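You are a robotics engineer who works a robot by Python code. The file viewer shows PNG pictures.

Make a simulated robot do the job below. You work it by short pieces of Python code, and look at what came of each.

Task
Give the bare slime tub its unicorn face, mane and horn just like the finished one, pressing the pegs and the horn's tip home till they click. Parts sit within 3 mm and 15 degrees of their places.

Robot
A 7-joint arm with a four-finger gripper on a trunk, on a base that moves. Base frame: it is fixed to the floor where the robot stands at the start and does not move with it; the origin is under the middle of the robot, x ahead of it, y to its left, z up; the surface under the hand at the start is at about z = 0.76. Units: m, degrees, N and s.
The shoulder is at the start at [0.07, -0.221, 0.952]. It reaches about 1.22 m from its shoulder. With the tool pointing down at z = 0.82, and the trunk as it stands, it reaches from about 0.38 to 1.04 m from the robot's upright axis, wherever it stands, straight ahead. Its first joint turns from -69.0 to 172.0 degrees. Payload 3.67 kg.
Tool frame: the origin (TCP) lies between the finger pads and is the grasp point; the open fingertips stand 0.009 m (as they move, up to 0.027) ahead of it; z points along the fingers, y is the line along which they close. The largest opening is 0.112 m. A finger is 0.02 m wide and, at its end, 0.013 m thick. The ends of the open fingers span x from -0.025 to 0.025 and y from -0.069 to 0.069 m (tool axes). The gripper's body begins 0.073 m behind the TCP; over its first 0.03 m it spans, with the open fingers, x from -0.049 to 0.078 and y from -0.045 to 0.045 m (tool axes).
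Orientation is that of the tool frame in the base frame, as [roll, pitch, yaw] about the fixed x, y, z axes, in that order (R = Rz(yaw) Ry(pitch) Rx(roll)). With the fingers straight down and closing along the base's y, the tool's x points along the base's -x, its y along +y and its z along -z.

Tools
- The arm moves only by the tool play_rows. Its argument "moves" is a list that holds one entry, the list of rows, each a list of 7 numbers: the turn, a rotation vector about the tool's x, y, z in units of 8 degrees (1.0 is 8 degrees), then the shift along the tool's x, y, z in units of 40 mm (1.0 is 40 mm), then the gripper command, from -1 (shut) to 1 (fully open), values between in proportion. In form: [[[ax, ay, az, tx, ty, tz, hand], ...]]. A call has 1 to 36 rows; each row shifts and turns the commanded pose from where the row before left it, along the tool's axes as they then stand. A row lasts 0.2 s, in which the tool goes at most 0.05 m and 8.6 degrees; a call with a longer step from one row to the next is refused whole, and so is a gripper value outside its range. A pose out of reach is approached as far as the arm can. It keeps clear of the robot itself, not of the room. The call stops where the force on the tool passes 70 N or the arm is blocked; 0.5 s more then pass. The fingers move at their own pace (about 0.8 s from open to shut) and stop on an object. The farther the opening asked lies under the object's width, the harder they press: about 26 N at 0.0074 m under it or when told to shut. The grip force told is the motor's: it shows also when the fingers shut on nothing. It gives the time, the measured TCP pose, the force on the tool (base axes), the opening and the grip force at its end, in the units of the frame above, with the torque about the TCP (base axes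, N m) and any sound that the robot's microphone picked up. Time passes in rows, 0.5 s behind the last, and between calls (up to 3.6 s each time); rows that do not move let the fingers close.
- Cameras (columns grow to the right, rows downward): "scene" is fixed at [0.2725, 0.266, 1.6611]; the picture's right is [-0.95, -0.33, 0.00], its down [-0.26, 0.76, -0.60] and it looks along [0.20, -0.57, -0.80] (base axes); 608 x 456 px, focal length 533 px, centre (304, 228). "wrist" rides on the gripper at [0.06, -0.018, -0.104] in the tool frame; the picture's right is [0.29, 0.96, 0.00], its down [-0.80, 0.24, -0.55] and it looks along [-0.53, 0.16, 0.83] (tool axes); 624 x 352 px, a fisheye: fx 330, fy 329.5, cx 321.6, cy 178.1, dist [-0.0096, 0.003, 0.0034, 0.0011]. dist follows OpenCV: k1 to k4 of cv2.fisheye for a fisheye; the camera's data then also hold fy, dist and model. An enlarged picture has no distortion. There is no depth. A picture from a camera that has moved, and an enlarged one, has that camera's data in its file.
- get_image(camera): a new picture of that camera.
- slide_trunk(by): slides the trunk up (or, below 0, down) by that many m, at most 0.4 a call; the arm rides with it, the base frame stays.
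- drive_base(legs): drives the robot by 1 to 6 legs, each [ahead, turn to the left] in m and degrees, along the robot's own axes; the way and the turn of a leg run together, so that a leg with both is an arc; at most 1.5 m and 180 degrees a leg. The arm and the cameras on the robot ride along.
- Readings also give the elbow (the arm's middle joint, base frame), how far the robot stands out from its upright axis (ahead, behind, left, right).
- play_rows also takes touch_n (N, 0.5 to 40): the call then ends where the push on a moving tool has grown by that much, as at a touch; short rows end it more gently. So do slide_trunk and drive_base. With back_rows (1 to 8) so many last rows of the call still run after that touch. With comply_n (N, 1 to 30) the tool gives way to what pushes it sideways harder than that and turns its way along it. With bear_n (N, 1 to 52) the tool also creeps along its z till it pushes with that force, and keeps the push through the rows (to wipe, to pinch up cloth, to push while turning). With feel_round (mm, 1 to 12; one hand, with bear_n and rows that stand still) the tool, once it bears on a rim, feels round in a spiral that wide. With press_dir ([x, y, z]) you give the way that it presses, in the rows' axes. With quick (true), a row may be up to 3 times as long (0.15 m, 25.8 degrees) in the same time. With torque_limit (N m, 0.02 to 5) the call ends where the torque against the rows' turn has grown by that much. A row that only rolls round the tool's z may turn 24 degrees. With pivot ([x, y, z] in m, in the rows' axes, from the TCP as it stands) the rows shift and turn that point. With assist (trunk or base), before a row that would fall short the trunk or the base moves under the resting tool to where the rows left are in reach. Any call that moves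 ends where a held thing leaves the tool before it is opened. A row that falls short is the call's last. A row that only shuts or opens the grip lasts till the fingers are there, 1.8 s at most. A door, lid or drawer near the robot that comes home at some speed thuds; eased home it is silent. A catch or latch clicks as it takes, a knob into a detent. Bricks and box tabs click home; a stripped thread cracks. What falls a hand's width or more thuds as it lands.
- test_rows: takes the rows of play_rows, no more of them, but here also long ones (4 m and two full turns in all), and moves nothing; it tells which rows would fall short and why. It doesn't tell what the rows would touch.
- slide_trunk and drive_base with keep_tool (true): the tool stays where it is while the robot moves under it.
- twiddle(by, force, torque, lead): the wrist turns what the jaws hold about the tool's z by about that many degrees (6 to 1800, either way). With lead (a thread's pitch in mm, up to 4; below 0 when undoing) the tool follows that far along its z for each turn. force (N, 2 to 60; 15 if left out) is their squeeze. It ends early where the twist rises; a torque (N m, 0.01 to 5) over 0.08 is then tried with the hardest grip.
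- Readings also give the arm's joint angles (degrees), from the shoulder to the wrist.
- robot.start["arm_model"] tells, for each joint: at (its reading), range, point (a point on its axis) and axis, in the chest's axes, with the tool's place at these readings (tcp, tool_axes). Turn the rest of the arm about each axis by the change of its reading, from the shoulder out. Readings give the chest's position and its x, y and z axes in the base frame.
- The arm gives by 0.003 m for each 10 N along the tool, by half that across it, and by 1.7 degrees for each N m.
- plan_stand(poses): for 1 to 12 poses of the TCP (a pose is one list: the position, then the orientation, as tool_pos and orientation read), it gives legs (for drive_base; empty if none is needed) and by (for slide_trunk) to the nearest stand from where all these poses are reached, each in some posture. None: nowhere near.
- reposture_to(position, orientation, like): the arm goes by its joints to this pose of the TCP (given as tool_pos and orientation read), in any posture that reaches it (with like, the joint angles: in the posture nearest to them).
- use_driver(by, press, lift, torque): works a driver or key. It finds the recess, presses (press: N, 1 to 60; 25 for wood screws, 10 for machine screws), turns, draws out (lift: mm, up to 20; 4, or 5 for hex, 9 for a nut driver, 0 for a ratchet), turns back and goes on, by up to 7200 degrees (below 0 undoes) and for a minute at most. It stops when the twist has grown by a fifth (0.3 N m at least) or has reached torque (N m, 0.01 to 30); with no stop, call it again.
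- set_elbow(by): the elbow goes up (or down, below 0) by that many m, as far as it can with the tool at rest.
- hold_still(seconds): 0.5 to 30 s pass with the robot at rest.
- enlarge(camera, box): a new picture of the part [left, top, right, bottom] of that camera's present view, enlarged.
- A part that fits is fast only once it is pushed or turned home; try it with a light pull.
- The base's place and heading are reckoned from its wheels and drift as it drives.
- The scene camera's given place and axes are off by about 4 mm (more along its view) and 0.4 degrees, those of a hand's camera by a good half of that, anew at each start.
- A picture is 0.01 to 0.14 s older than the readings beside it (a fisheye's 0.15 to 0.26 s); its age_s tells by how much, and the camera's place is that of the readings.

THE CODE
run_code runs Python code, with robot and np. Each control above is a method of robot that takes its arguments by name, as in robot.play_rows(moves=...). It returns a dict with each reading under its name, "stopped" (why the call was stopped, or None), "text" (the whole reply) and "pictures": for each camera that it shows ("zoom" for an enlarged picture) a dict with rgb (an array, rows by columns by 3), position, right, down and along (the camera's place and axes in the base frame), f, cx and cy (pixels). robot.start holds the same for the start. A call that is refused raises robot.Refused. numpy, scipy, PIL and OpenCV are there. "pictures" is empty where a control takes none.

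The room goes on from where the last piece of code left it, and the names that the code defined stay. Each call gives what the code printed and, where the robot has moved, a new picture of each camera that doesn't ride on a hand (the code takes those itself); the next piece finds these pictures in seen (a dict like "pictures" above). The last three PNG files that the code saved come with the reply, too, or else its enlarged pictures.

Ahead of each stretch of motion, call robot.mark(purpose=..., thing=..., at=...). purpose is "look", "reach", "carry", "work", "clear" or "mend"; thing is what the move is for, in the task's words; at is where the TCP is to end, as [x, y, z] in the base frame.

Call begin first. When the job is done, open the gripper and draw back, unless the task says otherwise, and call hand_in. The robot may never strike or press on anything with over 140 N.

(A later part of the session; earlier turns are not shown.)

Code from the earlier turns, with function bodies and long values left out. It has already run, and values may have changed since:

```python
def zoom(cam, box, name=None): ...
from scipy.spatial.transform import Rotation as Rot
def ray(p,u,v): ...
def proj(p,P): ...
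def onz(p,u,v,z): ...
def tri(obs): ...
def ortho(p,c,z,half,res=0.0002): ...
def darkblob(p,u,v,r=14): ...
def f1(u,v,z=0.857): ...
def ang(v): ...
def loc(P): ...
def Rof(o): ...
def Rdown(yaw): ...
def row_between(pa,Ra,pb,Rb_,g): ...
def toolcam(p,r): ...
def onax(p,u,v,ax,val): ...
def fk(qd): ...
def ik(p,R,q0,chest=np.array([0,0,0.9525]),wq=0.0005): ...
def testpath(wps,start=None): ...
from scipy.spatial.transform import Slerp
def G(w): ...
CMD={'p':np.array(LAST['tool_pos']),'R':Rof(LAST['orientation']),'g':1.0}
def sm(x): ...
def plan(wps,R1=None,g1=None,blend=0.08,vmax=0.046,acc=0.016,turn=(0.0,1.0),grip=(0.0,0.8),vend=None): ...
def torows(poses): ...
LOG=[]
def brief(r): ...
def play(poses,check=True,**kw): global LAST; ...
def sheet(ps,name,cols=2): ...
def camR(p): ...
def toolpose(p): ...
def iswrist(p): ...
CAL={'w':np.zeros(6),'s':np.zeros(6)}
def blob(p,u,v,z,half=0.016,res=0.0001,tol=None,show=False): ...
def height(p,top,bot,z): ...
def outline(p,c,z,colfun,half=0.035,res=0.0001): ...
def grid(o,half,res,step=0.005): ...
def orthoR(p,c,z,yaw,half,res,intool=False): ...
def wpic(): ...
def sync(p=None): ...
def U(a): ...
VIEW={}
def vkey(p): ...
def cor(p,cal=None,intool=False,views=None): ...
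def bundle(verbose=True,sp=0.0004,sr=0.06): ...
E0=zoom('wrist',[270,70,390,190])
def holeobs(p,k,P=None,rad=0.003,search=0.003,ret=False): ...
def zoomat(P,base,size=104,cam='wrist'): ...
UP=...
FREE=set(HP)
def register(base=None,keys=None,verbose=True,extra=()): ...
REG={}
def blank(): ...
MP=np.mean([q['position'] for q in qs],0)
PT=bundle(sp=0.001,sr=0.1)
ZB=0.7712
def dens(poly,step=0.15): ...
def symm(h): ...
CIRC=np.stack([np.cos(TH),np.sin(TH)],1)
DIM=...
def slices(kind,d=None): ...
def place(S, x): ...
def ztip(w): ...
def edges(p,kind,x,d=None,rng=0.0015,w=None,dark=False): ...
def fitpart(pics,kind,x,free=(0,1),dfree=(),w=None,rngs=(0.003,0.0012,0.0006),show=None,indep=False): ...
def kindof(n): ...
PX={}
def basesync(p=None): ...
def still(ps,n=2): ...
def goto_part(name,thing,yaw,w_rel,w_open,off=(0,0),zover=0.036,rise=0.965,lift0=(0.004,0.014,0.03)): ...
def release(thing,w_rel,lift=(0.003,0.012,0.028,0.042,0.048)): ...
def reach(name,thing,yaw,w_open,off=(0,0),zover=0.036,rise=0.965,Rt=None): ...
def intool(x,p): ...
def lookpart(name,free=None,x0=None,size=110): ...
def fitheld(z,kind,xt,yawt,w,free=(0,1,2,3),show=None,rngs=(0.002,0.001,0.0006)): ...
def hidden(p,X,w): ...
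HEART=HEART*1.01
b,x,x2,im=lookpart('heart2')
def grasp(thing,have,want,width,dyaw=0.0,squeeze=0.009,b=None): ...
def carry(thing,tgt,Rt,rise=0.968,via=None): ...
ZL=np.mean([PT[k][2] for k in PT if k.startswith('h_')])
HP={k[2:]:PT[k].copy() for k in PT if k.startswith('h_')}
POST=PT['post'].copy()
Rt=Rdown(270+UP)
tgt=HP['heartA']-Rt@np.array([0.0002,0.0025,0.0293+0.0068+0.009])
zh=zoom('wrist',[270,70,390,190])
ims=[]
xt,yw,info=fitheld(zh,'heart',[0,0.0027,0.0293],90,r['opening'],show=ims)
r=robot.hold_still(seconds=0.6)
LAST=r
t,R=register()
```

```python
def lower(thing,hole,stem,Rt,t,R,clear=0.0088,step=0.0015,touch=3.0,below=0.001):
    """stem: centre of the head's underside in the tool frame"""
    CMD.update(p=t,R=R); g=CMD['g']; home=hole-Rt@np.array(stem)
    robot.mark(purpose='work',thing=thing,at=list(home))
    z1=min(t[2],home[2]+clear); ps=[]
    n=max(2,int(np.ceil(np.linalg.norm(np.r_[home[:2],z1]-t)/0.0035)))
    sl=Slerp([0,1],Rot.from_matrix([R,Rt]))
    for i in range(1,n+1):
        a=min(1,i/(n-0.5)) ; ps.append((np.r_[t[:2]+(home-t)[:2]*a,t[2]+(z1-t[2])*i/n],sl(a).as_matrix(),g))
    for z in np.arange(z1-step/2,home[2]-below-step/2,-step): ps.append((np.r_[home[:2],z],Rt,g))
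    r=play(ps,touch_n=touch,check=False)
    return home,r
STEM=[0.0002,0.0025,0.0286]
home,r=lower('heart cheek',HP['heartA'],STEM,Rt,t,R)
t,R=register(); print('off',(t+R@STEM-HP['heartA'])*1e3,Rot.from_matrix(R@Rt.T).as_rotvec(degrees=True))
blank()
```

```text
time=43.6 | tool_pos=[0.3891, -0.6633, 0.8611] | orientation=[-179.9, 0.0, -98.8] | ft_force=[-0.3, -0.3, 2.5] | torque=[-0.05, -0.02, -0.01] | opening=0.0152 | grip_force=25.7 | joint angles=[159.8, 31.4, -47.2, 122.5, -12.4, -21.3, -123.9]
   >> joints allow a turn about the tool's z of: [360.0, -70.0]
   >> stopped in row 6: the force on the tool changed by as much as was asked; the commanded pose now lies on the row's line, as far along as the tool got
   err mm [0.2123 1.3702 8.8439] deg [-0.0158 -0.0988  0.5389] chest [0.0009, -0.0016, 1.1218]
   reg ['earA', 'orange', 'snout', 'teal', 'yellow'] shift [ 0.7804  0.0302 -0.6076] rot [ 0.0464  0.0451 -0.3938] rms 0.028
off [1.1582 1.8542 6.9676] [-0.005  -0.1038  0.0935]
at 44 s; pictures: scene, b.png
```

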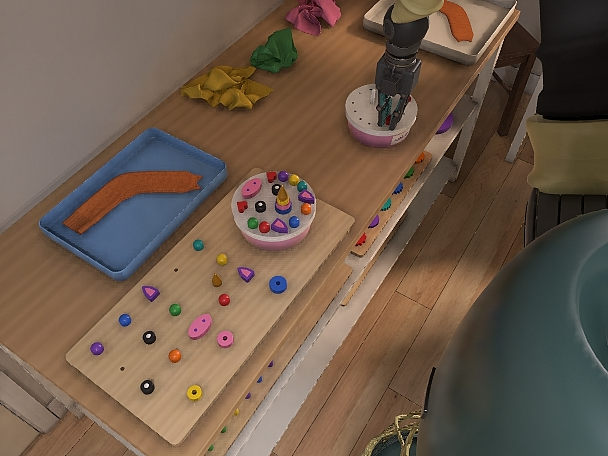

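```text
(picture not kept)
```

```python
def slide(hole,stem,t,R,bear=4,n=3,gain=1.0):
    global LAST
    g=CMD['g']; e=(hole-(t+R@np.array(stem)))*gain; e[2]=0; d=R.T@e/0.04/2
    r=robot.play_rows(moves=[[[0,0,0,float(d[0]),float(d[1]),0,g]]*2+[[0,0,0,0,0,0,g]]*n],bear_n=bear); LAST=r; LOG.append(r); brief(r); return r
def where(hole,stem,Rt,**kw):
    t,R=register(**kw); print('   OFF',(t+R@np.array(stem)-hole)*1e3,Rot.from_matrix(R@Rt.T).as_rotvec(degrees=True)); return t,R
r=slide(HP['heartA'],STEM,t,R)
t,R=where(HP['heartA'],STEM,Rt)
blank()
```

```text
time=45.1 | tool_pos=[0.3885, -0.6651, 0.8559] | orientation=[-179.9, 0.1, -98.8] | ft_force=[-0.1, 1.6, 0.5] | torque=[0.09, 0.01, -0.03] | opening=0.0152 | grip_force=26.0 | joint angles=[159.6, 32.0, -47.3, 122.3, -12.7, -21.0, -124.0]
   >> mean force: [-0.14, 0.19, 0.29]
   >> joints allow a turn about the tool's z of: [360.0, -70.0]
   reg ['earA', 'orange', 'snout', 'teal', 'yellow'] shift [-0.1636 -0.4931 -1.558 ] rot [ 0.0583  0.0592 -0.3686] rms 0.02
   OFF [-0.0773 -0.1249  2.5441] [ 0.0234 -0.0484  0.109 ]
at 45 s; pictures: scene, b.png
```

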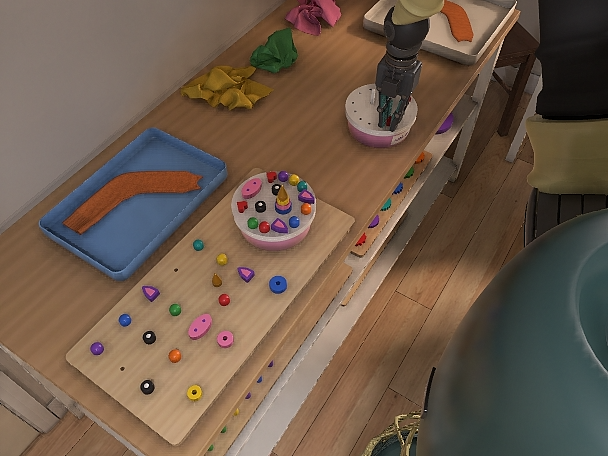

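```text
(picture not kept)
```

```python
def press(bear=15,n=5,**kw):
    global LAST
    r=robot.play_rows(moves=[[[0,0,0,0,0,0,CMD['g']]]*n],bear_n=bear,**kw); LAST=r; LOG.append(r); brief(r); return r
r=press(14)
t,R=where(HP['heartA'],STEM,Rt)
blank()
```

```text
time=46.3 | tool_pos=[0.3881, -0.6647, 0.8545] | orientation=[-179.9, 0.0, -98.8] | ft_force=[-1.7, 1.4, 13.9] | torque=[0.01, 0.04, -0.04] | opening=0.0152 | grip_force=25.8 | joint angles=[159.3, 32.2, -47.2, 122.2, -12.8, -20.8, -123.9]
   >> mean force: [-1.35, 1.75, 11.33]
   >> joints allow a turn about the tool's z of: [360.0, -70.0]
   >> heard: snap
   reg ['earA', 'orange', 'snout', 'teal', 'yellow'] shift [ 2.0425  0.6859 -0.4471] rot [ 0.0581  0.0547 -0.5104] rms 0.021
   OFF [-0.201   0.1938  0.2606] [-0.0438 -0.1595  0.0381]
at 46 s; pictures: scene, b.png
```

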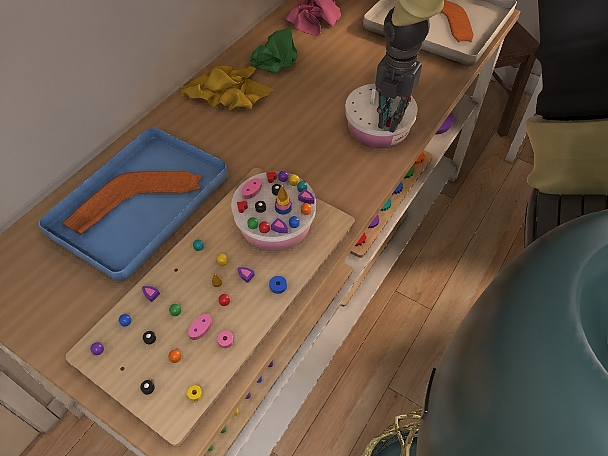

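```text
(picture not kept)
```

```python
def pull(thing,n=1.8):
    global LAST
    f=LAST['ft_force'][2]; d=(max(f,0)+n)*0.0003; g=CMD['g']
    robot.mark(purpose='work',thing=thing,at=list(np.array(LAST['tool_pos'])+[0,0,0.0005]))
    v=Rof(LAST['orientation']).T@np.array([0,0,d])/0.04/2
    r=robot.play_rows(moves=[[[0,0,0,*map(float,v),g]]*2+[[0,0,0,0,0,0,g]]*3]); LAST=r; LOG.append(r); brief(r); return r
r=pull('heart cheek')
t,R=where(HP['heartA'],STEM,Rt)
blank()
```

```text
time=47.4 | tool_pos=[0.3881, -0.6648, 0.8545] | orientation=[-180.0, 0.1, -98.8] | ft_force=[-0.5, 1.5, 1.4] | torque=[0.08, 0.01, 0.01] | opening=0.0152 | grip_force=25.1 | joint angles=[159.5, 32.2, -47.2, 122.3, -12.8, -20.9, -123.9]
   >> mean force: [-0.47, 1.54, 1.56]
   >> joints allow a turn about the tool's z of: [360.0, -70.0]
   reg ['earA', 'orange', 'snout', 'teal', 'yellow'] shift [ 0.3487  0.8068 -1.5032] rot [ 0.0593  0.0602 -0.4171] rms 0.017
   OFF [-0.1907  0.1741  0.4047] [0.1107 0.005  0.0639]
at 47 s; pictures: scene, b.png
```

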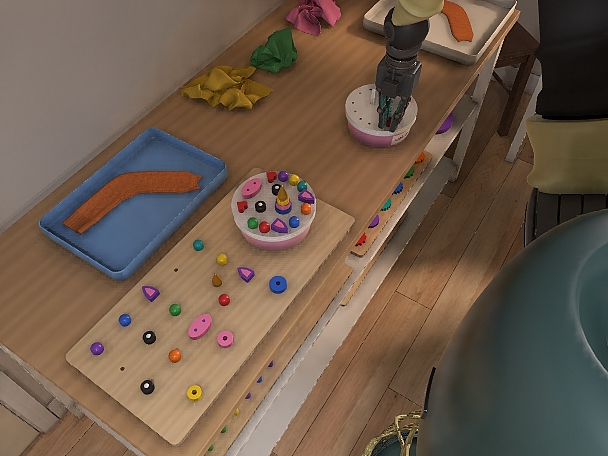

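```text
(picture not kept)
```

```python
def pull(thing,n=1.8,f=None):
    global LAST
    f=LAST['ft_force'][2] if f is None else f; d=(max(f,0)+n)*0.00038; g=CMD['g']
    robot.mark(purpose='work',thing=thing,at=list(np.array(LAST['tool_pos'])+[0,0,0.0005]))
    v=Rof(LAST['orientation']).T@np.array([0,0,d])/0.04/2
    r=robot.play_rows(moves=[[[0,0,0,*map(float,v),g]]*2+[[0,0,0,0,0,0,g]]*3]); LAST=r; LOG.append(r); brief(r); return r
r=pull('heart cheek',f=1.56)
t,R=where(HP['heartA'],STEM,Rt)
FREE.discard('heartA')
DIM['bead']=[10.5,8.0,17.5]
def cloud(names):
    out=[]
    for n in names:
        if n=='post':
            out.append((n,np.array([np.c_[POST[0]+0.0037*CIRC[::20,0],POST[1]+0.0037*CIRC[::20,1],np.full(18,ZL+h)] for h in np.arange(0,0.0411,0.002)]).reshape(-1,3)))
        elif n.startswith('ring'):
            out.append((n,place(slices(n)[:,::6].reshape(-1,3),np.array([POST[0],POST[1],ZL+0.0107*['ringB','ringP','ringY'].index(n),0]))))
        else: out.append((n,place(slices(kindof(n))[:,::4].reshape(-1,3),np.r_[HP[n],UP])))
    return out
def clearance(cl,t,R,w,rel=0.005):
    best=(1,None)
    for n,X in cl:
        Q=(X-t)@R; h=ztip(w)-Q[:,2]; hh=np.maximum(h,0)
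        ax,ay=np.abs(Q[:,0]),np.abs(Q[:,1])
        dx=np.maximum(0.005-0.02*hh-ax,ax-(0.025+0.04*hh)); dy=np.maximum(w/2-ay,ay-(w/2+rel/2+0.013+0.1*hh)); dz=-h
        D=np.stack([dx,dy,dz],1); d=np.linalg.norm(np.maximum(D,0),axis=1)+np.minimum(D.max(1),0)
        if d.min()<best[0]: best=(d.min(),n)
    return round(best[0]*1e3,1),best[1]
def scan(target,placed,w,stem,yaws=range(0,360,10),P=None,minc=-100):
    cl=cloud(placed); out=[]
    for y in yaws:
        R=Rdown(y); out.append((y,*clearance(cl,(HP[target] if P is None else P)-R@np.array(stem),R,w)))
    print(target,' '.join(f'{y}:{c}' for y,c,n in out if c>minc))
    return out
Y=range(150,330,10)
for tg in ('eyeA','eyeB'): scan(tg,['post','heartA','heartB']+(['eyeA'] if tg=='eyeB' else []),0.0195,[0,0,0.0295],Y)
for tg in ('eyeA','eyeB'): scan(tg,['post','heartA','heartB','snout']+(['eyeA'] if tg=='eyeB' else []),0.0195,[0,0,0.0295],Y)
scan('snout',['post','heartA','heartB','eyeA','eyeB'],0.0296,[0,0,0.0295],[260.7])
blank()
```

```text
time=48.7 | tool_pos=[0.3877, -0.6648, 0.8559] | orientation=[-179.9, 0.0, -98.8] | ft_force=[0.5, 0.4, 0.2] | torque=[-0.01, -0.01, 0.02] | opening=0.0152 | grip_force=26.4 | joint angles=[159.6, 32.0, -47.3, 122.4, -12.8, -20.9, -123.8]
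   >> mean force: [0.08, 0.04, -0.18]
   >> joints allow a turn about the tool's z of: [360.0, -70.0]
   >> heard: pop
   reg ['earA', 'orange', 'snout', 'teal', 'yellow'] shift [ 0.2589 -0.1572 -0.4353] rot [ 0.0377  0.0523 -0.5524] rms 0.017
   OFF [-0.3181  0.2796  1.8065] [ 0.0399 -0.0606 -0.0035]
eyeA 150:1.5 160:-1.3 170:-3.7 180:-6.7 190:-7.5 200:-5.2 210:-2.7 220:-1.1 230:0.8 240:-0.8 250:-2.2 260:-4.5 270:-7.1 280:-7.2 290:-4.4 300:-1.9 310:0.7 320:4.9
eyeB 150:-7.3 160:-7.1 170:-4.1 180:-1.7 190:1.0 200:5.3 210:1.3 220:-1.6 230:-3.9 240:-6.9 250:-7.2 260:-4.9 270:-2.5 280:-0.9 290:1.2 300:-0.9 310:-2.4 320:-4.7
eyeA 150:-1.5 160:-1.3 170:-3.7 180:-6.7 190:-7.5 200:-5.2 210:-2.7 220:-1.1 230:-0.9 240:-1.6 250:-2.2 260:-4.5 270:-7.1 280:-7.2 290:-4.4 300:-1.9 310:0.7 320:-1.4
eyeB 150:-7.3 160:-7.1 170:-4.1 180:-1.7 190:-1.2 200:-1.5 210:0.3 220:-1.6 230:-3.9 240:-6.9 250:-7.2 260:-4.9 270:-2.5 280:-1.4 290:-1.5 300:-0.9 310:-2.4 320:-4.7
snout 260.7:2.1
at 49 s; pictures: scene, b.png
```

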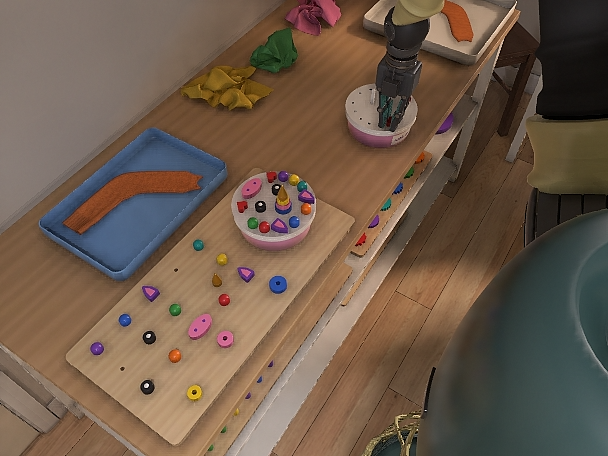

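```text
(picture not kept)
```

```python
def shift(d,n=2,nstill=1,**kw):
    global LAST
    v=Rof(LAST['orientation']).T@np.array(d,float)/0.04/n; g=CMD['g']
    r=robot.play_rows(moves=[[[0,0,0,*map(float,v),g]]*n+[[0,0,0,0,0,0,g]]*nstill],**kw); LAST=r; LOG.append(r); brief(r); return r
robot.mark(purpose='mend',thing='heart cheek',at=list(home))
r=shift([0,0,0.004])
t,R=where(HP['heartA'],STEM,Rt)
r=shift([0,0,-0.0075],n=10,nstill=0,touch_n=3)
t,R=where(HP['heartA'],STEM,Rt)
blank()
```

```text
time=49.3 | tool_pos=[0.3878, -0.6647, 0.8599] | orientation=[-179.9, 0.0, -98.8] | ft_force=[0.5, -0.5, -0.2] | torque=[0.0, 0.01, 0.03] | opening=0.0152 | grip_force=25.4 | joint angles=[160.0, 31.6, -47.4, 122.5, -12.9, -21.3, -123.8]
   >> joints allow a turn about the tool's z of: [360.0, -70.0]
   reg ['earA', 'orange', 'snout', 'teal', 'yellow'] shift [ 0.395   0.8724 -2.2837] rot [ 0.0524  0.0611 -0.4439] rms 0.016
   OFF [-0.518   0.7705  4.6759] [-0.0156 -0.0781  0.0082]
time=51.4 | tool_pos=[0.3888, -0.6651, 0.8551] | orientation=[-180.0, 0.1, -98.8] | ft_force=[-0.6, 0.5, -2.0] | torque=[0.02, 0.01, -0.02] | opening=0.0152 | grip_force=25.7 | joint angles=[159.5, 32.1, -47.3, 122.3, -13.0, -20.9, -123.8]
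   >> joints allow a turn about the tool's z of: [360.0, -70.0]
   >> heard: snap
   >> stopped in row 8: the force on the tool changed by as much as was asked; the commanded pose now lies on the row's line, as far along as the tool got
   reg ['earA', 'orange', 'snout', 'teal', 'yellow'] shift [ 0.7265  0.855  -1.4241] rot [ 0.0247  0.0662 -0.5447] rms 0.019
   OFF [-0.1959  0.1802  0.3557] [ 0.1492 -0.0388 -0.0693]
at 51 s; pictures: scene, b.png
```

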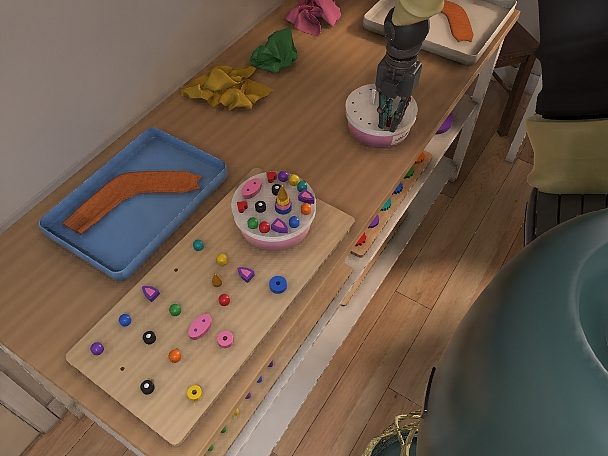

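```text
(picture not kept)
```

```python
def plan(wps,R1=None,g1=None,blend=0.08,vmax=0.047,acc=0.016,dec=None,turn=(0.0,1.0),grip=(0.0,0.8),v0=0.0):
    dec=dec or acc
    P=[CMD['p']]+[np.array(w,float) for w in wps]; pts=[P[0]]
    for i in range(1,len(P)-1):
        a,b,c=P[i-1],P[i],P[i+1]; bl=blend[i-1] if np.ndim(blend) else blend
        la,lc=np.linalg.norm(b-a),np.linalg.norm(c-b)
        da=min(bl,la*(0.8 if i==1 else 0.5)); dc=min(bl,lc*(0.62 if i==len(P)-2 else 0.5))
        A=b+(a-b)/la*da; C=b+(c-b)/lc*dc
        for t in np.linspace(0,1,20): pts.append((1-t)**2*A+2*t*(1-t)*b+t*t*C)
    pts.append(P[-1]); pts=np.array(pts)
    s=np.r_[0,np.cumsum(np.linalg.norm(np.diff(pts,axis=0),axis=1)+1e-9)]; L=s[-1]
    R0_=CMD['R']; R1=R0_ if R1 is None else R1; g1=CMD['g'] if g1 is None else g1
    rv=Rot.from_matrix(R0_.T@R1).as_rotvec(); A=np.degrees(np.linalg.norm(rv))
    for n in range(1,80):
        k=np.arange(n); v=np.minimum(np.minimum(v0+(k+0.7)*acc,(n-k-0.5)*dec),vmax)
        if v.sum()<L: continue
        ss=np.cumsum(v)/v.sum(); tt=(k+1)/n
        x=np.clip((tt-turn[0])/(turn[1]-turn[0]),0,1); fr=0.75*x+0.25*sm(x)
        if A*np.max(np.diff(np.r_[0,fr]))>8.4: continue
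        break
    out=[]
    for i in range(n):
        p=np.array([np.interp(ss[i]*L,s,pts[:,j]) for j in range(3)])
        gf=np.clip((tt[i]-grip[0])/(grip[1]-grip[0]),0,1)
        out.append((p,R0_@Rot.from_rotvec(rv*fr[i]).as_matrix(),CMD['g']+(g1-CMD['g'])*gf))
    return out
def basesync(p=None,wR=1.0):
    p=p or wpic(); t,R=toolpose(p)
    t=(t+np.array(LAST['tool_pos']))/2; R=Rot.from_matrix([R,Rof(LAST['orientation'])]).mean().as_matrix()
    R=Rot.from_matrix([R,CMD['R']]).mean(weights=[wR,1-wR]).as_matrix()
    CMD.update(p=t,R=R); return p
def release(thing,w_rel,lift=(0.003,0.011,0.024,0.036,0.042),sink=0.0):
    basesync(); p=CMD['p'].copy(); R=CMD['R']
    robot.mark(purpose='clear',thing=thing,at=list(p+[0,0,lift[-1]]))
    return play([(p-[0,0,sink],R,G(w_rel))]*2+[(p+[0,0,dz],R,G(w_rel)) for dz in lift],check=False)
def reach(name,thing,yaw,w_open,off=(0,0),zover=0.039,rise=0.965,Rt=None):
    basesync(wR=0.5); p=CMD['p'].copy(); Rt=Rdown(yaw) if Rt is None else Rt
    tgt=np.array([*PX[name][:2],ZB+zover])-Rt@np.array([*off,0])
    robot.mark(purpose='reach',thing=thing,at=list(tgt))
    ps=plan([[p[0],p[1],rise],[tgt[0],tgt[1],rise],tgt],R1=Rt,g1=G(w_open),blend=[0.08,0.10],turn=(0.05,0.85),grip=(0.15,0.6),dec=0.011)
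    return play(still(ps,2))
def carry(thing,tgt,Rt,rise=0.968):
    basesync(wR=0.25); p=CMD['p'].copy(); R=CMD['R']; g=CMD['g']
    robot.mark(purpose='carry',thing=thing,at=list(tgt))
    pre=[(p+[0,0,dz],R,g) for dz in (0.004,0.012,0.026)]
    CMD['p']=pre[-1][0]
    ps=plan([[p[0],p[1],rise],[tgt[0],tgt[1],rise],tgt],R1=Rt,blend=[0.10,0.075],turn=(0.08,0.8),acc=0.014,dec=0.009,v0=0.012)
    CMD['p']=p
    return play(still(pre+ps,2))
scan('eyeB',['post','heartA','heartB'],0.0193,[0,0,0.0295],range(194,208,2)); scan('eyeA',['post','heartA','heartB','eyeB'],0.0193,[0,0,0.0295],range(134,150,2))
r=release('heart cheek',0.024,sink=0.0004)
za=zoom('scene',[340,75,425,139])
r=reach('eye1','eye',200,0.036)
b,x,x2,im=lookpart('eye1')
sheet([za,im],'s1')
```

```text
eyeB 194:2.5 196:3.4 198:4.3 200:5.2 202:4.7 204:3.8 206:2.9
eyeA 134:2.2 136:3.1 138:4.0 140:4.9 142:5.0 144:4.0 146:3.2 148:2.3
time=53.5 | tool_pos=[0.388, -0.6653, 0.8959] | orientation=[-180.0, 0.1, -98.8] | ft_force=[0.3, 0.1, 0.1] | torque=[0.0, -0.02, 0.0] | opening=0.0234 | grip_force=0.0 | joint angles=[163.6, 29.2, -48.5, 122.5, -13.1, -25.4, -123.7]
   >> joints allow a turn about the tool's z of: [360.0, -60.0]
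   err mm [-0.3728 -0.0388 -1.1435] deg [-0.0132  0.0442  0.0318] chest [0.001, -0.0003, 1.1224]
time=58.3 | tool_pos=[0.6707, -0.0301, 0.8083] | orientation=[179.9, -0.2, -159.7] | ft_force=[0.4, -0.3, -0.1] | torque=[0.01, 0.01, 0.01] | opening=0.0356 | grip_force=0.1 | joint angles=[135.3, -15.1, 10.6, 109.4, 7.2, -24.4, -8.7]
   >> mean force: [0.3, 0.24, 0.11]
   >> joints allow a turn about the tool's z of: [10.0, -220.0]
   err mm [-1.02    0.4032 -1.9   ] deg [0.025  0.2222 0.2998] chest [0.0003, -0.0008, 1.1222]
   eye1 at fixed z [  0.6727  -0.0305   0.7712 -15.    ] {'n': 128, 'med': 0.204, 'inl': 0.58, 'd': array([10.85, 11.  ])} in tool [ 0.3402 -0.1775 37.7478] 
    free z [  0.6734  -0.03     0.7693 -15.    ] {'n': 126, 'med': 0.073, 'inl': 0.75, 'd': array([10.85, 11.  ])} in tool [-0.4849  0.1297 39.6141]
at 58 s; pictures: scene, s1.png
```

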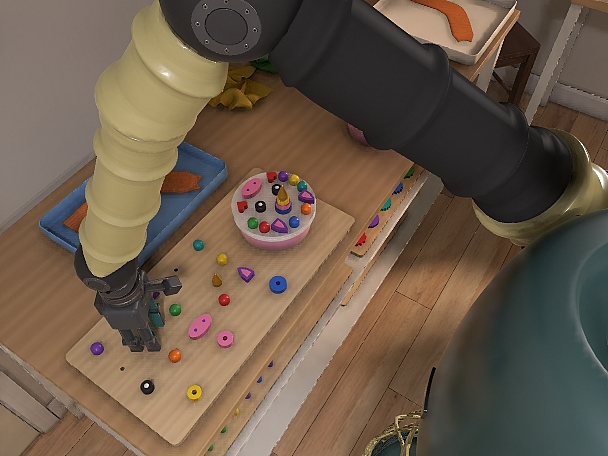

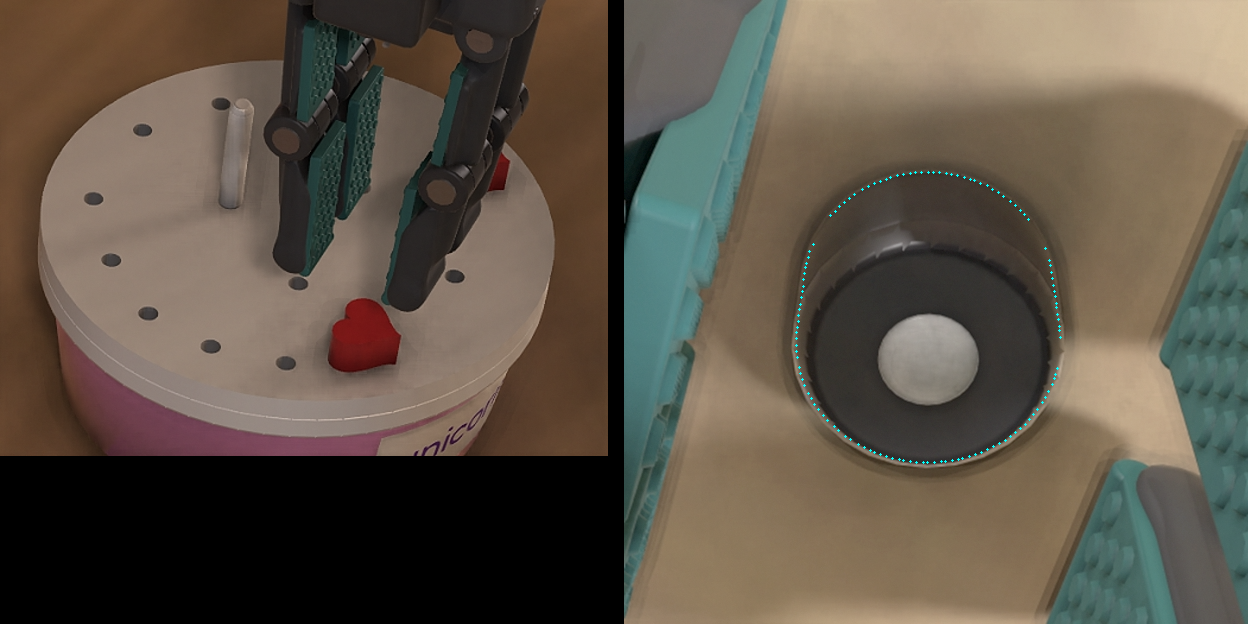

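```python
def pupil(b,xt,h=0.0122):
    t,R=toolpose(b); dv=VIEW.get(vkey(b))
    if dv is not None: t=t+dv[:3]; R=Rot.from_rotvec(dv[3:]).as_matrix()@R
    P=t+R@(np.array(xt)-[0,0,h]); z=zoomat(P,b,80); u,v=proj(cor(z),P)
    uv,Q,a=blob(z,u,v,P[2],half=0.008,tol=70); return R.T@(Q-t)+[0,0,h],2*np.sqrt(a/np.pi)
have=intool(x,b); print(pupil(b,have))
r=grasp('eye',have,[0,0,0.0295],0.0193)
print(pupil(wpic(),[0,0,0.0295]))
assert 0.016<r['opening']<0.022
Rt=Rdown(200.5); STEM=[0,0,0.0295]; tgt=HP['eyeB']-Rt@np.array([0,0,0.0295+0.0068+0.012])
r=carry('eye',tgt,Rt)
t,R=where(HP['eyeB'],STEM,Rt)
print(pupil(REG['base'],[0,0,0.0295]))
zh=zoom('wrist',[270,70,390,190])
sheet([REG['base'],zh],'s1')
```

```text
(array([-0.    , -0.    ,  0.0377]), np.float64(7.738246299317095))
time=60.0 | tool_pos=[0.6713, -0.032, 0.8001] | orientation=[179.9, -0.3, -159.7] | ft_force=[1.3, 0.0, 0.3] | torque=[0.01, -0.02, 0.02] | opening=0.0198 | grip_force=25.6 | joint angles=[134.5, -15.1, 10.5, 109.3, 7.2, -23.8, -8.8]
   >> mean force: [0.19, -0.22, -0.13]
   >> joints allow a turn about the tool's z of: [10.0, -220.0]
   err mm [-0.309  -1.5616 -0.2765] deg [0.0267 0.1187 0.0144] chest [0.0003, -0.0007, 1.1222]
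(array([-0.0013,  0.0001,  0.0295]), np.float64(7.92922245362194))
time=66.7 | tool_pos=[0.4025, -0.7445, 0.8749] | orientation=[179.9, 0.1, -159.7] | ft_force=[0.0, 0.4, -0.3] | torque=[0.0, 0.02, 0.01] | opening=0.0198 | grip_force=25.3 | joint angles=[157.6, 33.0, -50.3, 112.3, -3.3, -28.5, -75.0]
   >> mean force: [-0.12, 0.01, -0.29]
   >> joints allow a turn about the tool's z of: [300.0, -120.0]
   err mm [-3.3674 -0.8842  1.9939] deg [ 0.1286 -0.0589 -0.1999] chest [-0.0002, -0.0011, 1.1215]
   reg ['green', 'orange', 'red', 'snout'] shift [-0.415   0.7322 -1.5015] rot [ 0.0121 -0.0468 -0.502 ] rms 0.025
   OFF [-3.1434  0.5291 19.8205] [ 0.0732 -0.0713 -0.6697]
(array([-0.001 ,  0.0002,  0.0295]), np.float64(7.67380798196054))
at 67 s; pictures: scene, s1.png
```

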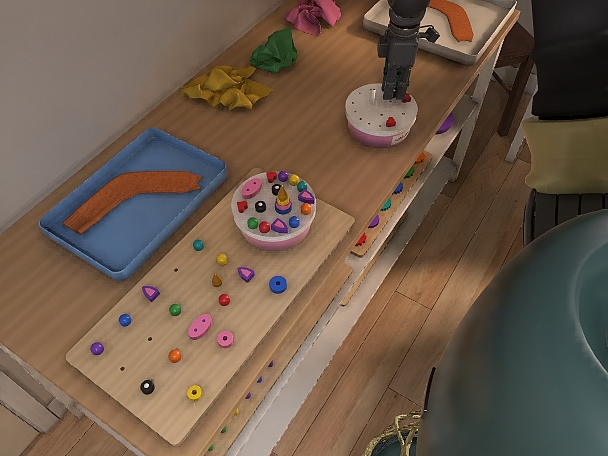

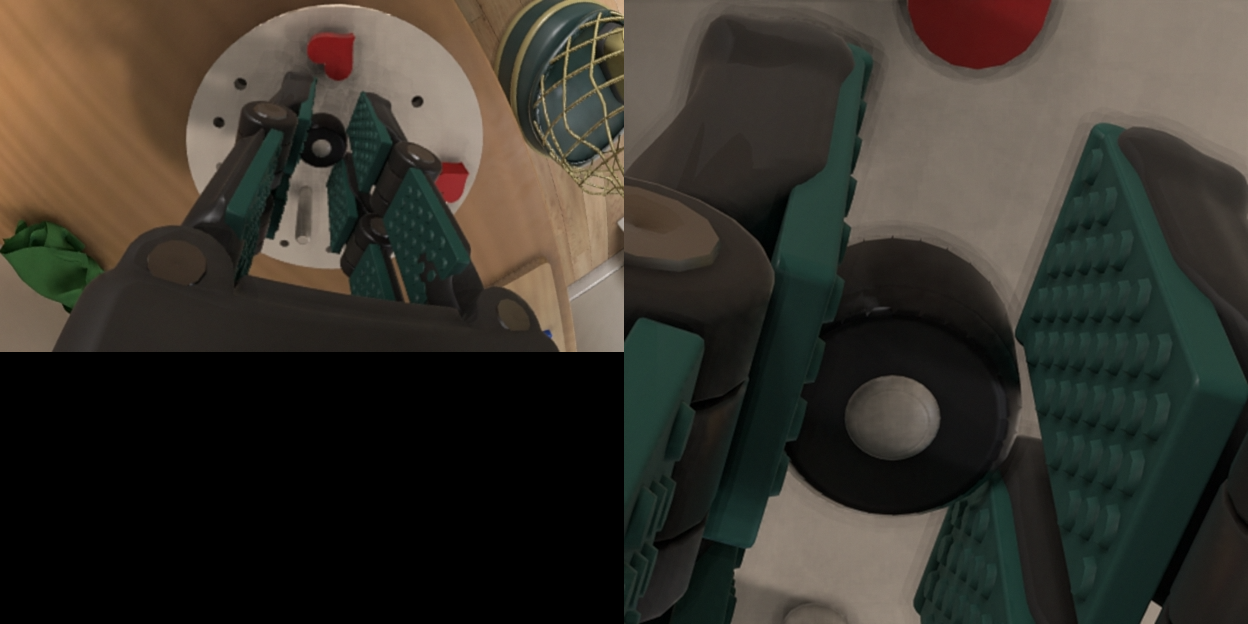

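```python
def lower(thing,hole,stem,Rt,t,R,clear=0.0095,step=0.0015,touch=3.0,below=0.002,gain=0.88):
    CMD.update(p=t,R=R); g=CMD['g']; home=hole-Rt@np.array(stem); aim=t+(home-t)*gain
    robot.mark(purpose='work',thing=thing,at=list(home))
    z1=min(t[2],home[2]+clear); ps=[]
    n=max(2,int(np.ceil(np.linalg.norm(np.r_[home[:2],z1]-t)/0.0035)))
    sl=Slerp([0,1],Rot.from_matrix([R,Rt]))
    for i in range(1,n+1):
        a=min(1,i/max(n-1.5,1.5)); ps.append((np.r_[t[:2]+(aim-t)[:2]*a,t[2]+(z1-t[2])*i/n],sl(a).as_matrix(),g))
    for z in np.arange(z1-step/2,home[2]-below-step/2,-step): ps.append((np.r_[aim[:2],z],Rt,g))
    r=play(ps,touch_n=touch,check=False)
    return home,r
print(pupil(REG['base'],[0,0,0.0283]))
STEM=[-0.0004,0.0001,0.0283]
home,r=lower('eye',HP['eyeB'],STEM,Rt,t,R)
t,R=where(HP['eyeB'],STEM,Rt)
blank()
```

```text
(array([-0.0003,  0.0001,  0.0283]), np.float64(7.503509356840231))
time=68.5 | tool_pos=[0.4058, -0.7416, 0.8611] | orientation=[179.9, 0.1, -159.2] | ft_force=[-1.0, 0.6, 0.1] | torque=[-0.01, 0.01, 0.0] | opening=0.0198 | grip_force=25.8 | joint angles=[156.4, 34.0, -49.3, 112.1, -3.5, -27.4, -74.9]
   >> joints allow a turn about the tool's z of: [310.0, -120.0]
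   >> stopped in row 7: the force on the tool changed by as much as was asked; the commanded pose now lies on the row's line, as far along as the tool got
   err mm [0.6131 2.1625 9.9439] deg [ 0.1288 -0.0583  0.3001] chest [-0.0003, -0.0011, 1.1215]
   reg ['earA', 'green', 'orange', 'red', 'snout'] shift [-0.7794  0.4701 -1.8071] rot [ 0.0314 -0.0221 -0.5578] rms 0.013
   OFF [0.3382 2.8532 7.4493] [ 0.0332 -0.1296 -0.1823]
at 69 s; pictures: scene, b.png
```

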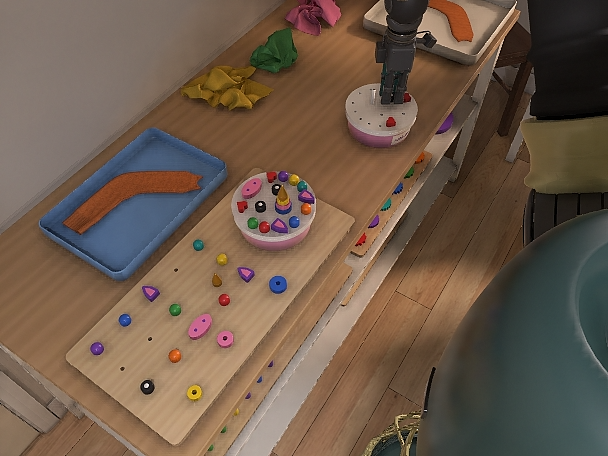

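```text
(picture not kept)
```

```python
STEM=[-0.0006,0.0001,0.0288]
def slide(hole,stem,t,R,bear=5,n=5,gain=1.0,ns=3):
    global LAST
    g=CMD['g']; e=(hole-(t+R@np.array(stem)))*gain; e[2]=0; d=R.T@e/0.04/ns
    r=robot.play_rows(moves=[[[0,0,0,float(d[0]),float(d[1]),0,g]]*ns+[[0,0,0,0,0,0,g]]*n],bear_n=bear); LAST=r; LOG.append(r); brief(r); return r
r=slide(HP['eyeB'],STEM,t,R)
t,R=where(HP['eyeB'],STEM,Rt)
blank()
```

```text
time=70.3 | tool_pos=[0.4045, -0.7441, 0.8533] | orientation=[179.9, 0.1, -159.2] | ft_force=[-0.1, 0.8, 4.1] | torque=[0.05, 0.04, -0.02] | opening=0.0198 | grip_force=25.8 | joint angles=[155.9, 34.8, -49.2, 111.7, -3.7, -27.0, -75.0]
   >> mean force: [0.02, 1.61, 1.39]
   >> joints allow a turn about the tool's z of: [310.0, -120.0]
   >> heard: snap
   reg ['earA', 'green', 'orange', 'red', 'snout'] shift [ 0.1427  0.9417 -0.2157] rot [ 0.0168 -0.0647 -0.4532] rms 0.016
   OFF [0.0176 0.1422 0.4286] [ 0.1167 -0.0825 -0.1568]
at 70 s; pictures: scene, b.png
```

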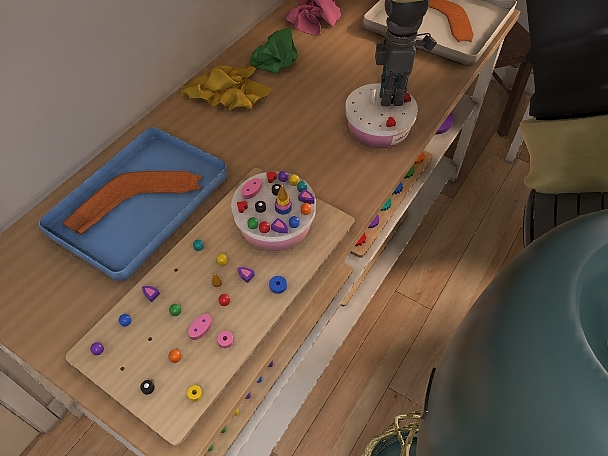

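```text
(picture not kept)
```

```python
def pull(thing,n=1.0):
    robot.mark(purpose='work',thing=thing,at=list(np.array(LAST['tool_pos'])+[0,0,0.0003]))
    f=LAST['ft_force'][2]
    for i in range(2):
        d=max((f+n)*0.00034,0)
        r=shift([0,0,d],n=1,nstill=3); f=r['mean force'][2]
        if 'pop' in r['text']: return False
        if f<-0.4: break
    return True
ok=pull('eye'); t,R=where(HP['eyeB'],STEM,Rt)
assert ok
FREE.discard('eyeB')
r=release('eye',0.0245,sink=0.0003)
r=reach('eye2','eye',141,0.036)
b,x,x2,im=lookpart('eye2'); have=intool(x,b); print(pupil(b,have))
sheet([b,im],'s1')
```

```text
time=71.2 | tool_pos=[0.4044, -0.7443, 0.8533] | orientation=[179.9, 0.2, -159.2] | ft_force=[1.6, 2.9, 1.5] | torque=[0.09, -0.06, -0.02] | opening=0.0198 | grip_force=25.1 | joint angles=[156.1, 34.8, -49.3, 111.7, -3.7, -27.0, -75.1]
   >> mean force: [1.1, 2.74, 1.45]
   >> joints allow a turn about the tool's z of: [310.0, -120.0]
time=72.1 | tool_pos=[0.4044, -0.7444, 0.8533] | orientation=[179.8, 0.1, -159.2] | ft_force=[0.3, 2.6, -1.1] | torque=[0.04, 0.01, 0.0] | opening=0.0198 | grip_force=25.4 | joint angles=[156.0, 34.8, -49.2, 111.7, -3.7, -27.1, -75.0]
   >> mean force: [0.36, 2.29, -0.79]
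   >> joints allow a turn about the tool's z of: [310.0, -120.0]
   reg ['earA', 'green', 'orange', 'red', 'snout'] shift [ 0.2248  1.375  -0.5306] rot [ 0.0105 -0.049  -0.486 ] rms 0.015
   OFF [0.0026 0.3304 0.0957] [ 0.2214 -0.0732 -0.1857]
time=74.3 | tool_pos=[0.4053, -0.746, 0.8999] | orientation=[-179.7, 0.0, -159.2] | ft_force=[-1.5, 0.2, -0.1] | torque=[0.01, 0.0, -0.03] | opening=0.0243 | grip_force=0.1 | joint angles=[159.3, 31.5, -50.8, 112.0, -3.9, -30.6, -74.9]
   >> joints allow a turn about the tool's z of: [300.0, -120.0]
   err mm [ 0.5599 -1.2632  4.2348] deg [-0.4973 -0.0839 -0.0004] chest [0.0008, -0.0017, 1.1216]
time=83.2 | tool_pos=[0.628, 0.0549, 0.8057] | orientation=[179.9, -0.1, 141.3] | ft_force=[1.1, -0.6, -0.3] | torque=[-0.01, 0.0, -0.01] | opening=0.0355 | grip_force=0.1 | joint angles=[131.5, -6.3, 28.1, 110.8, -37.9, -27.9, 96.9]
   >> mean force: [-0.11, -0.03, 0.02]
   >> joints allow a turn about the tool's z of: [70.0, -290.0]
   err mm [-2.0353  3.5402 -4.5   ] deg [0.1406 0.0152 0.2999] chest [0.0, 0.0009, 1.1216]
   eye2 at fixed z [  0.629    0.0512   0.7712 -15.    ] {'n': 135, 'med': 0.311, 'inl': 0.41, 'd': array([10.85, 11.  ])} in tool [-2.1325 -1.629  35.3986] 
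    free z [  0.6305   0.0508   0.7683 -15.    ] {'n': 132, 'med': 0.1, 'inl': 0.76, 'd': array([10.85, 11.  ])} in tool [-3.5936 -1.028  38.2853]
(array([-0.0025, -0.0013,  0.0354]), np.float64(7.543280138919303))
at 83 s; pictures: scene, s1.png
```

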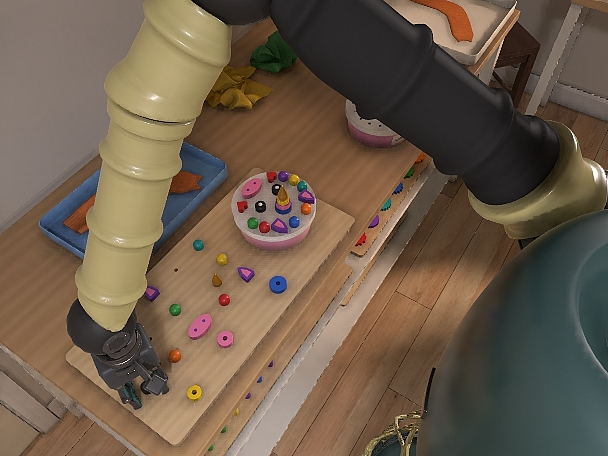

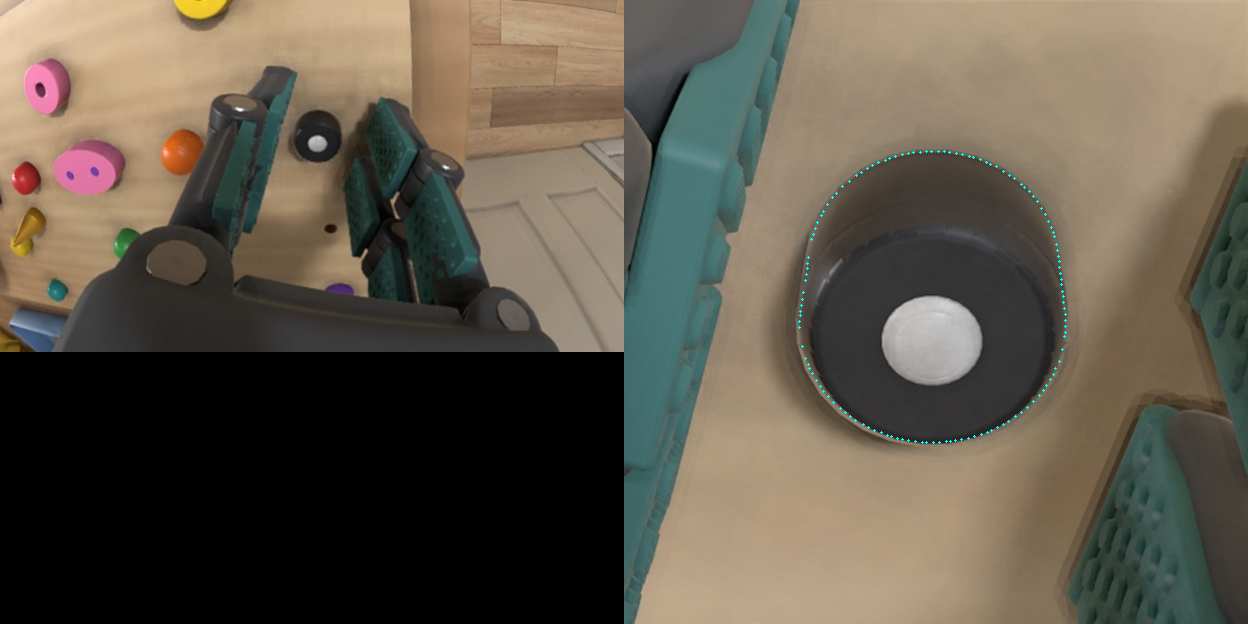

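```python
def grasp(thing,have,want,width,dyaw=0.0,squeeze=0.009,drift=(0,-0.0012,0),b=None):
    basesync(b,wR=0.3); p=CMD['p'].copy(); R=CMD['R']; R1=Rot.from_euler('z',dyaw,degrees=True).as_matrix()@R
    tgt=p+R@np.array(have)-R1@np.array(want); w0=(CMD['g']+1)*0.056
    p=p+drift; CMD['p']=p.copy()
    robot.mark(purpose='reach',thing=thing,at=list(tgt))
    mid=p+(tgt-p)*np.array([0.9,0.9,0.65])
    ws=[w0-(w0-width-0.004)*0.3,w0-(w0-width-0.004)*0.6,width+0.004,width,width-0.005,width-squeeze,width-squeeze]
    return play([(mid if i==0 else tgt,R1,G(max(w_,0))) for i,w_ in enumerate(ws)],check=False)
r=grasp('eye',[-0.0025,-0.0013,0.0354],[0,0,0.0295],0.0195)
print(pupil(wpic(),[0,0,0.0295]))
assert 0.016<r['opening']<0.022
Rt=Rdown(141); STEM=[0,0,0.0295]; tgt=HP['eyeA']-Rt@np.array([0,0,0.0295+0.0068+0.013])
r=carry('eye',tgt,Rt)
t,R=where(HP['eyeA'],STEM,Rt)
print(pupil(REG['base'],[0,0,0.0295]))
zh=zoom('wrist',[270,70,390,190])
sheet([REG['base'],zh],'s1')
```

```text
time=85.0 | tool_pos=[0.6299, 0.053, 0.7998] | orientation=[-180.0, -0.2, 141.3] | ft_force=[0.3, 0.7, 0.8] | torque=[0.01, -0.01, 0.02] | opening=0.019 | grip_force=26.5 | joint angles=[130.9, -6.5, 27.7, 110.5, -38.0, -27.5, 96.7]
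   >> mean force: [-0.1, 0.07, 0.31]
   >> joints allow a turn about the tool's z of: [70.0, -290.0]
   err mm [ 0.5616  1.2408 -0.4502] deg [0.0882 0.1366 0.2067] chest [-0.0001, 0.0009, 1.1216]
(array([-0.0007, -0.0001,  0.0295]), np.float64(7.551714984603692))
time=91.0 | tool_pos=[0.4126, -0.692, 0.8751] | orientation=[-179.8, -0.2, 141.0] | ft_force=[0.4, 0.4, 0.2] | torque=[0.0, -0.02, -0.02] | opening=0.019 | grip_force=25.4 | joint angles=[158.8, 31.3, -46.6, 117.5, -9.9, -25.9, -5.9]
   >> mean force: [-0.61, -0.11, -0.07]
   >> joints allow a turn about the tool's z of: [240.0, -190.0]
   err mm [-1.9755 -1.6914  1.1939] deg [-0.0296  0.2813  0.0003] chest [0.0007, 0.0002, 1.121]
   reg ['blue', 'purple', 'snout', 'yellow'] shift [-0.0378  1.3187 -0.7764] rot [-0.0038 -0.0027 -0.6211] rms 0.013
   OFF [-0.8302 -1.0237 19.7585] [-0.0577  0.3355 -0.6896]
(array([-0.0009, -0.    ,  0.0295]), np.float64(8.140768901244233))
at 91 s; pictures: scene, s1.png
```

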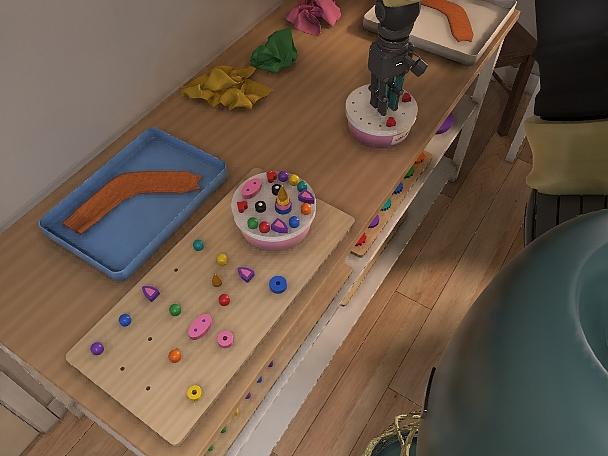

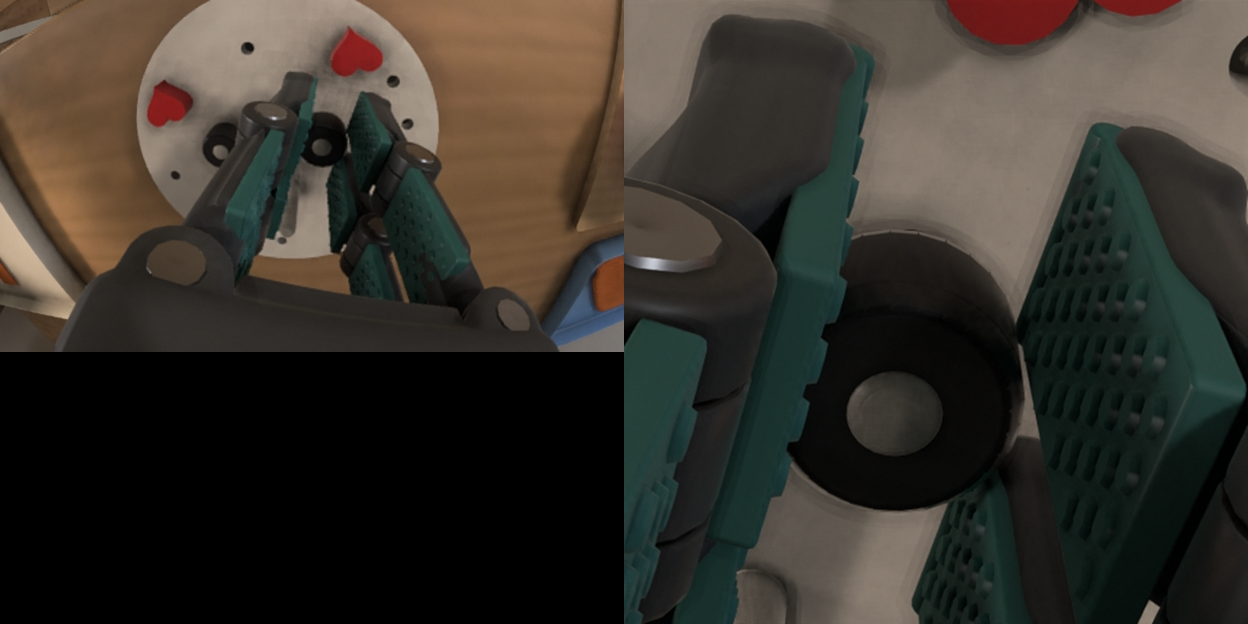

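```python
DRIFT=np.array([0.0008,0.0020,0])
STEM=[-0.0002,0.0,0.0288]
print('before',(t+R@STEM-HP['eyeA'])*1e3)
home,r=lower('eye',HP['eyeA'],STEM,Rt,t+DRIFT,R,gain=1.0)
t,R=where(HP['eyeA'],STEM,Rt)
blank()
```

```text
before [-0.6722 -1.1507 20.4578]
time=93.2 | tool_pos=[0.4138, -0.694, 0.8604] | orientation=[179.7, 0.1, 141.4] | ft_force=[-0.7, -0.6, 0.0] | torque=[0.0, 0.01, 0.0] | opening=0.019 | grip_force=26.1 | joint angles=[158.1, 32.7, -46.2, 117.3, -10.2, -24.5, -6.4]
   >> joints allow a turn about the tool's z of: [250.0, -190.0]
   >> stopped in row 8: the force on the tool changed by as much as was asked; the commanded pose now lies on the row's line, as far along as the tool got
   err mm [-0.62   -3.8173  8.7439] deg [ 0.1711 -0.2659  0.4003] chest [0.0008, 0.0002, 1.121]
   reg ['purple', 'snout', 'yellow'] shift [ 0.2377  1.2484 -1.0589] rot [ 0.0112 -0.0157 -0.5096] rms 0.012
   OFF [ 0.0067 -1.8304  7.1069] [ 0.0357 -0.1284 -0.1936]
at 93 s; pictures: scene, b.png
```

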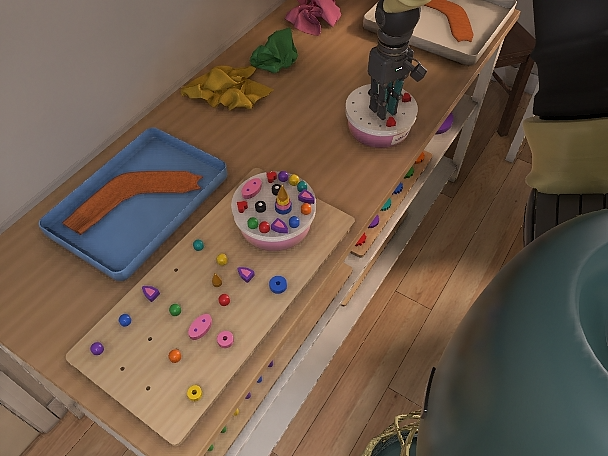

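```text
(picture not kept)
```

```python
DRIFT=np.array([0.0008,0.0012,0])
r=slide(HP['eyeA'],STEM,t,R,n=5,ns=2)
t,R=where(HP['eyeA'],STEM,Rt)
if 'snap' in r['text']:
    ok=pull('eye'); t,R=where(HP['eyeA'],STEM,Rt)
blank()
```

```text
time=94.9 | tool_pos=[0.4139, -0.6909, 0.8554] | orientation=[179.7, 0.2, 141.4] | ft_force=[1.2, -0.5, 1.5] | torque=[-0.05, -0.03, 0.02] | opening=0.019 | grip_force=25.6 | joint angles=[157.5, 33.0, -45.9, 117.5, -10.2, -23.7, -6.3]
   >> mean force: [1.37, -0.51, 0.9]
   >> joints allow a turn about the tool's z of: [250.0, -190.0]
   reg ['green', 'purple', 'snout'] shift [ 0.7359  0.0625 -0.2686] rot [ 0.091   0.0091 -0.6445] rms 0.018
   OFF [ 0.0287 -0.161   1.0117] [ 0.1431 -0.2248 -0.1847]
at 95 s; pictures: scene, b.png
```

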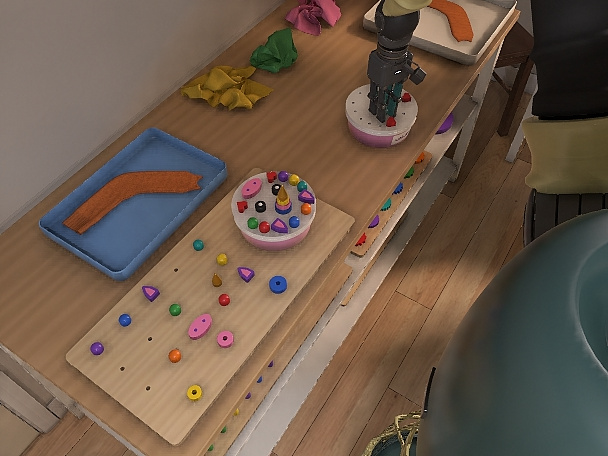

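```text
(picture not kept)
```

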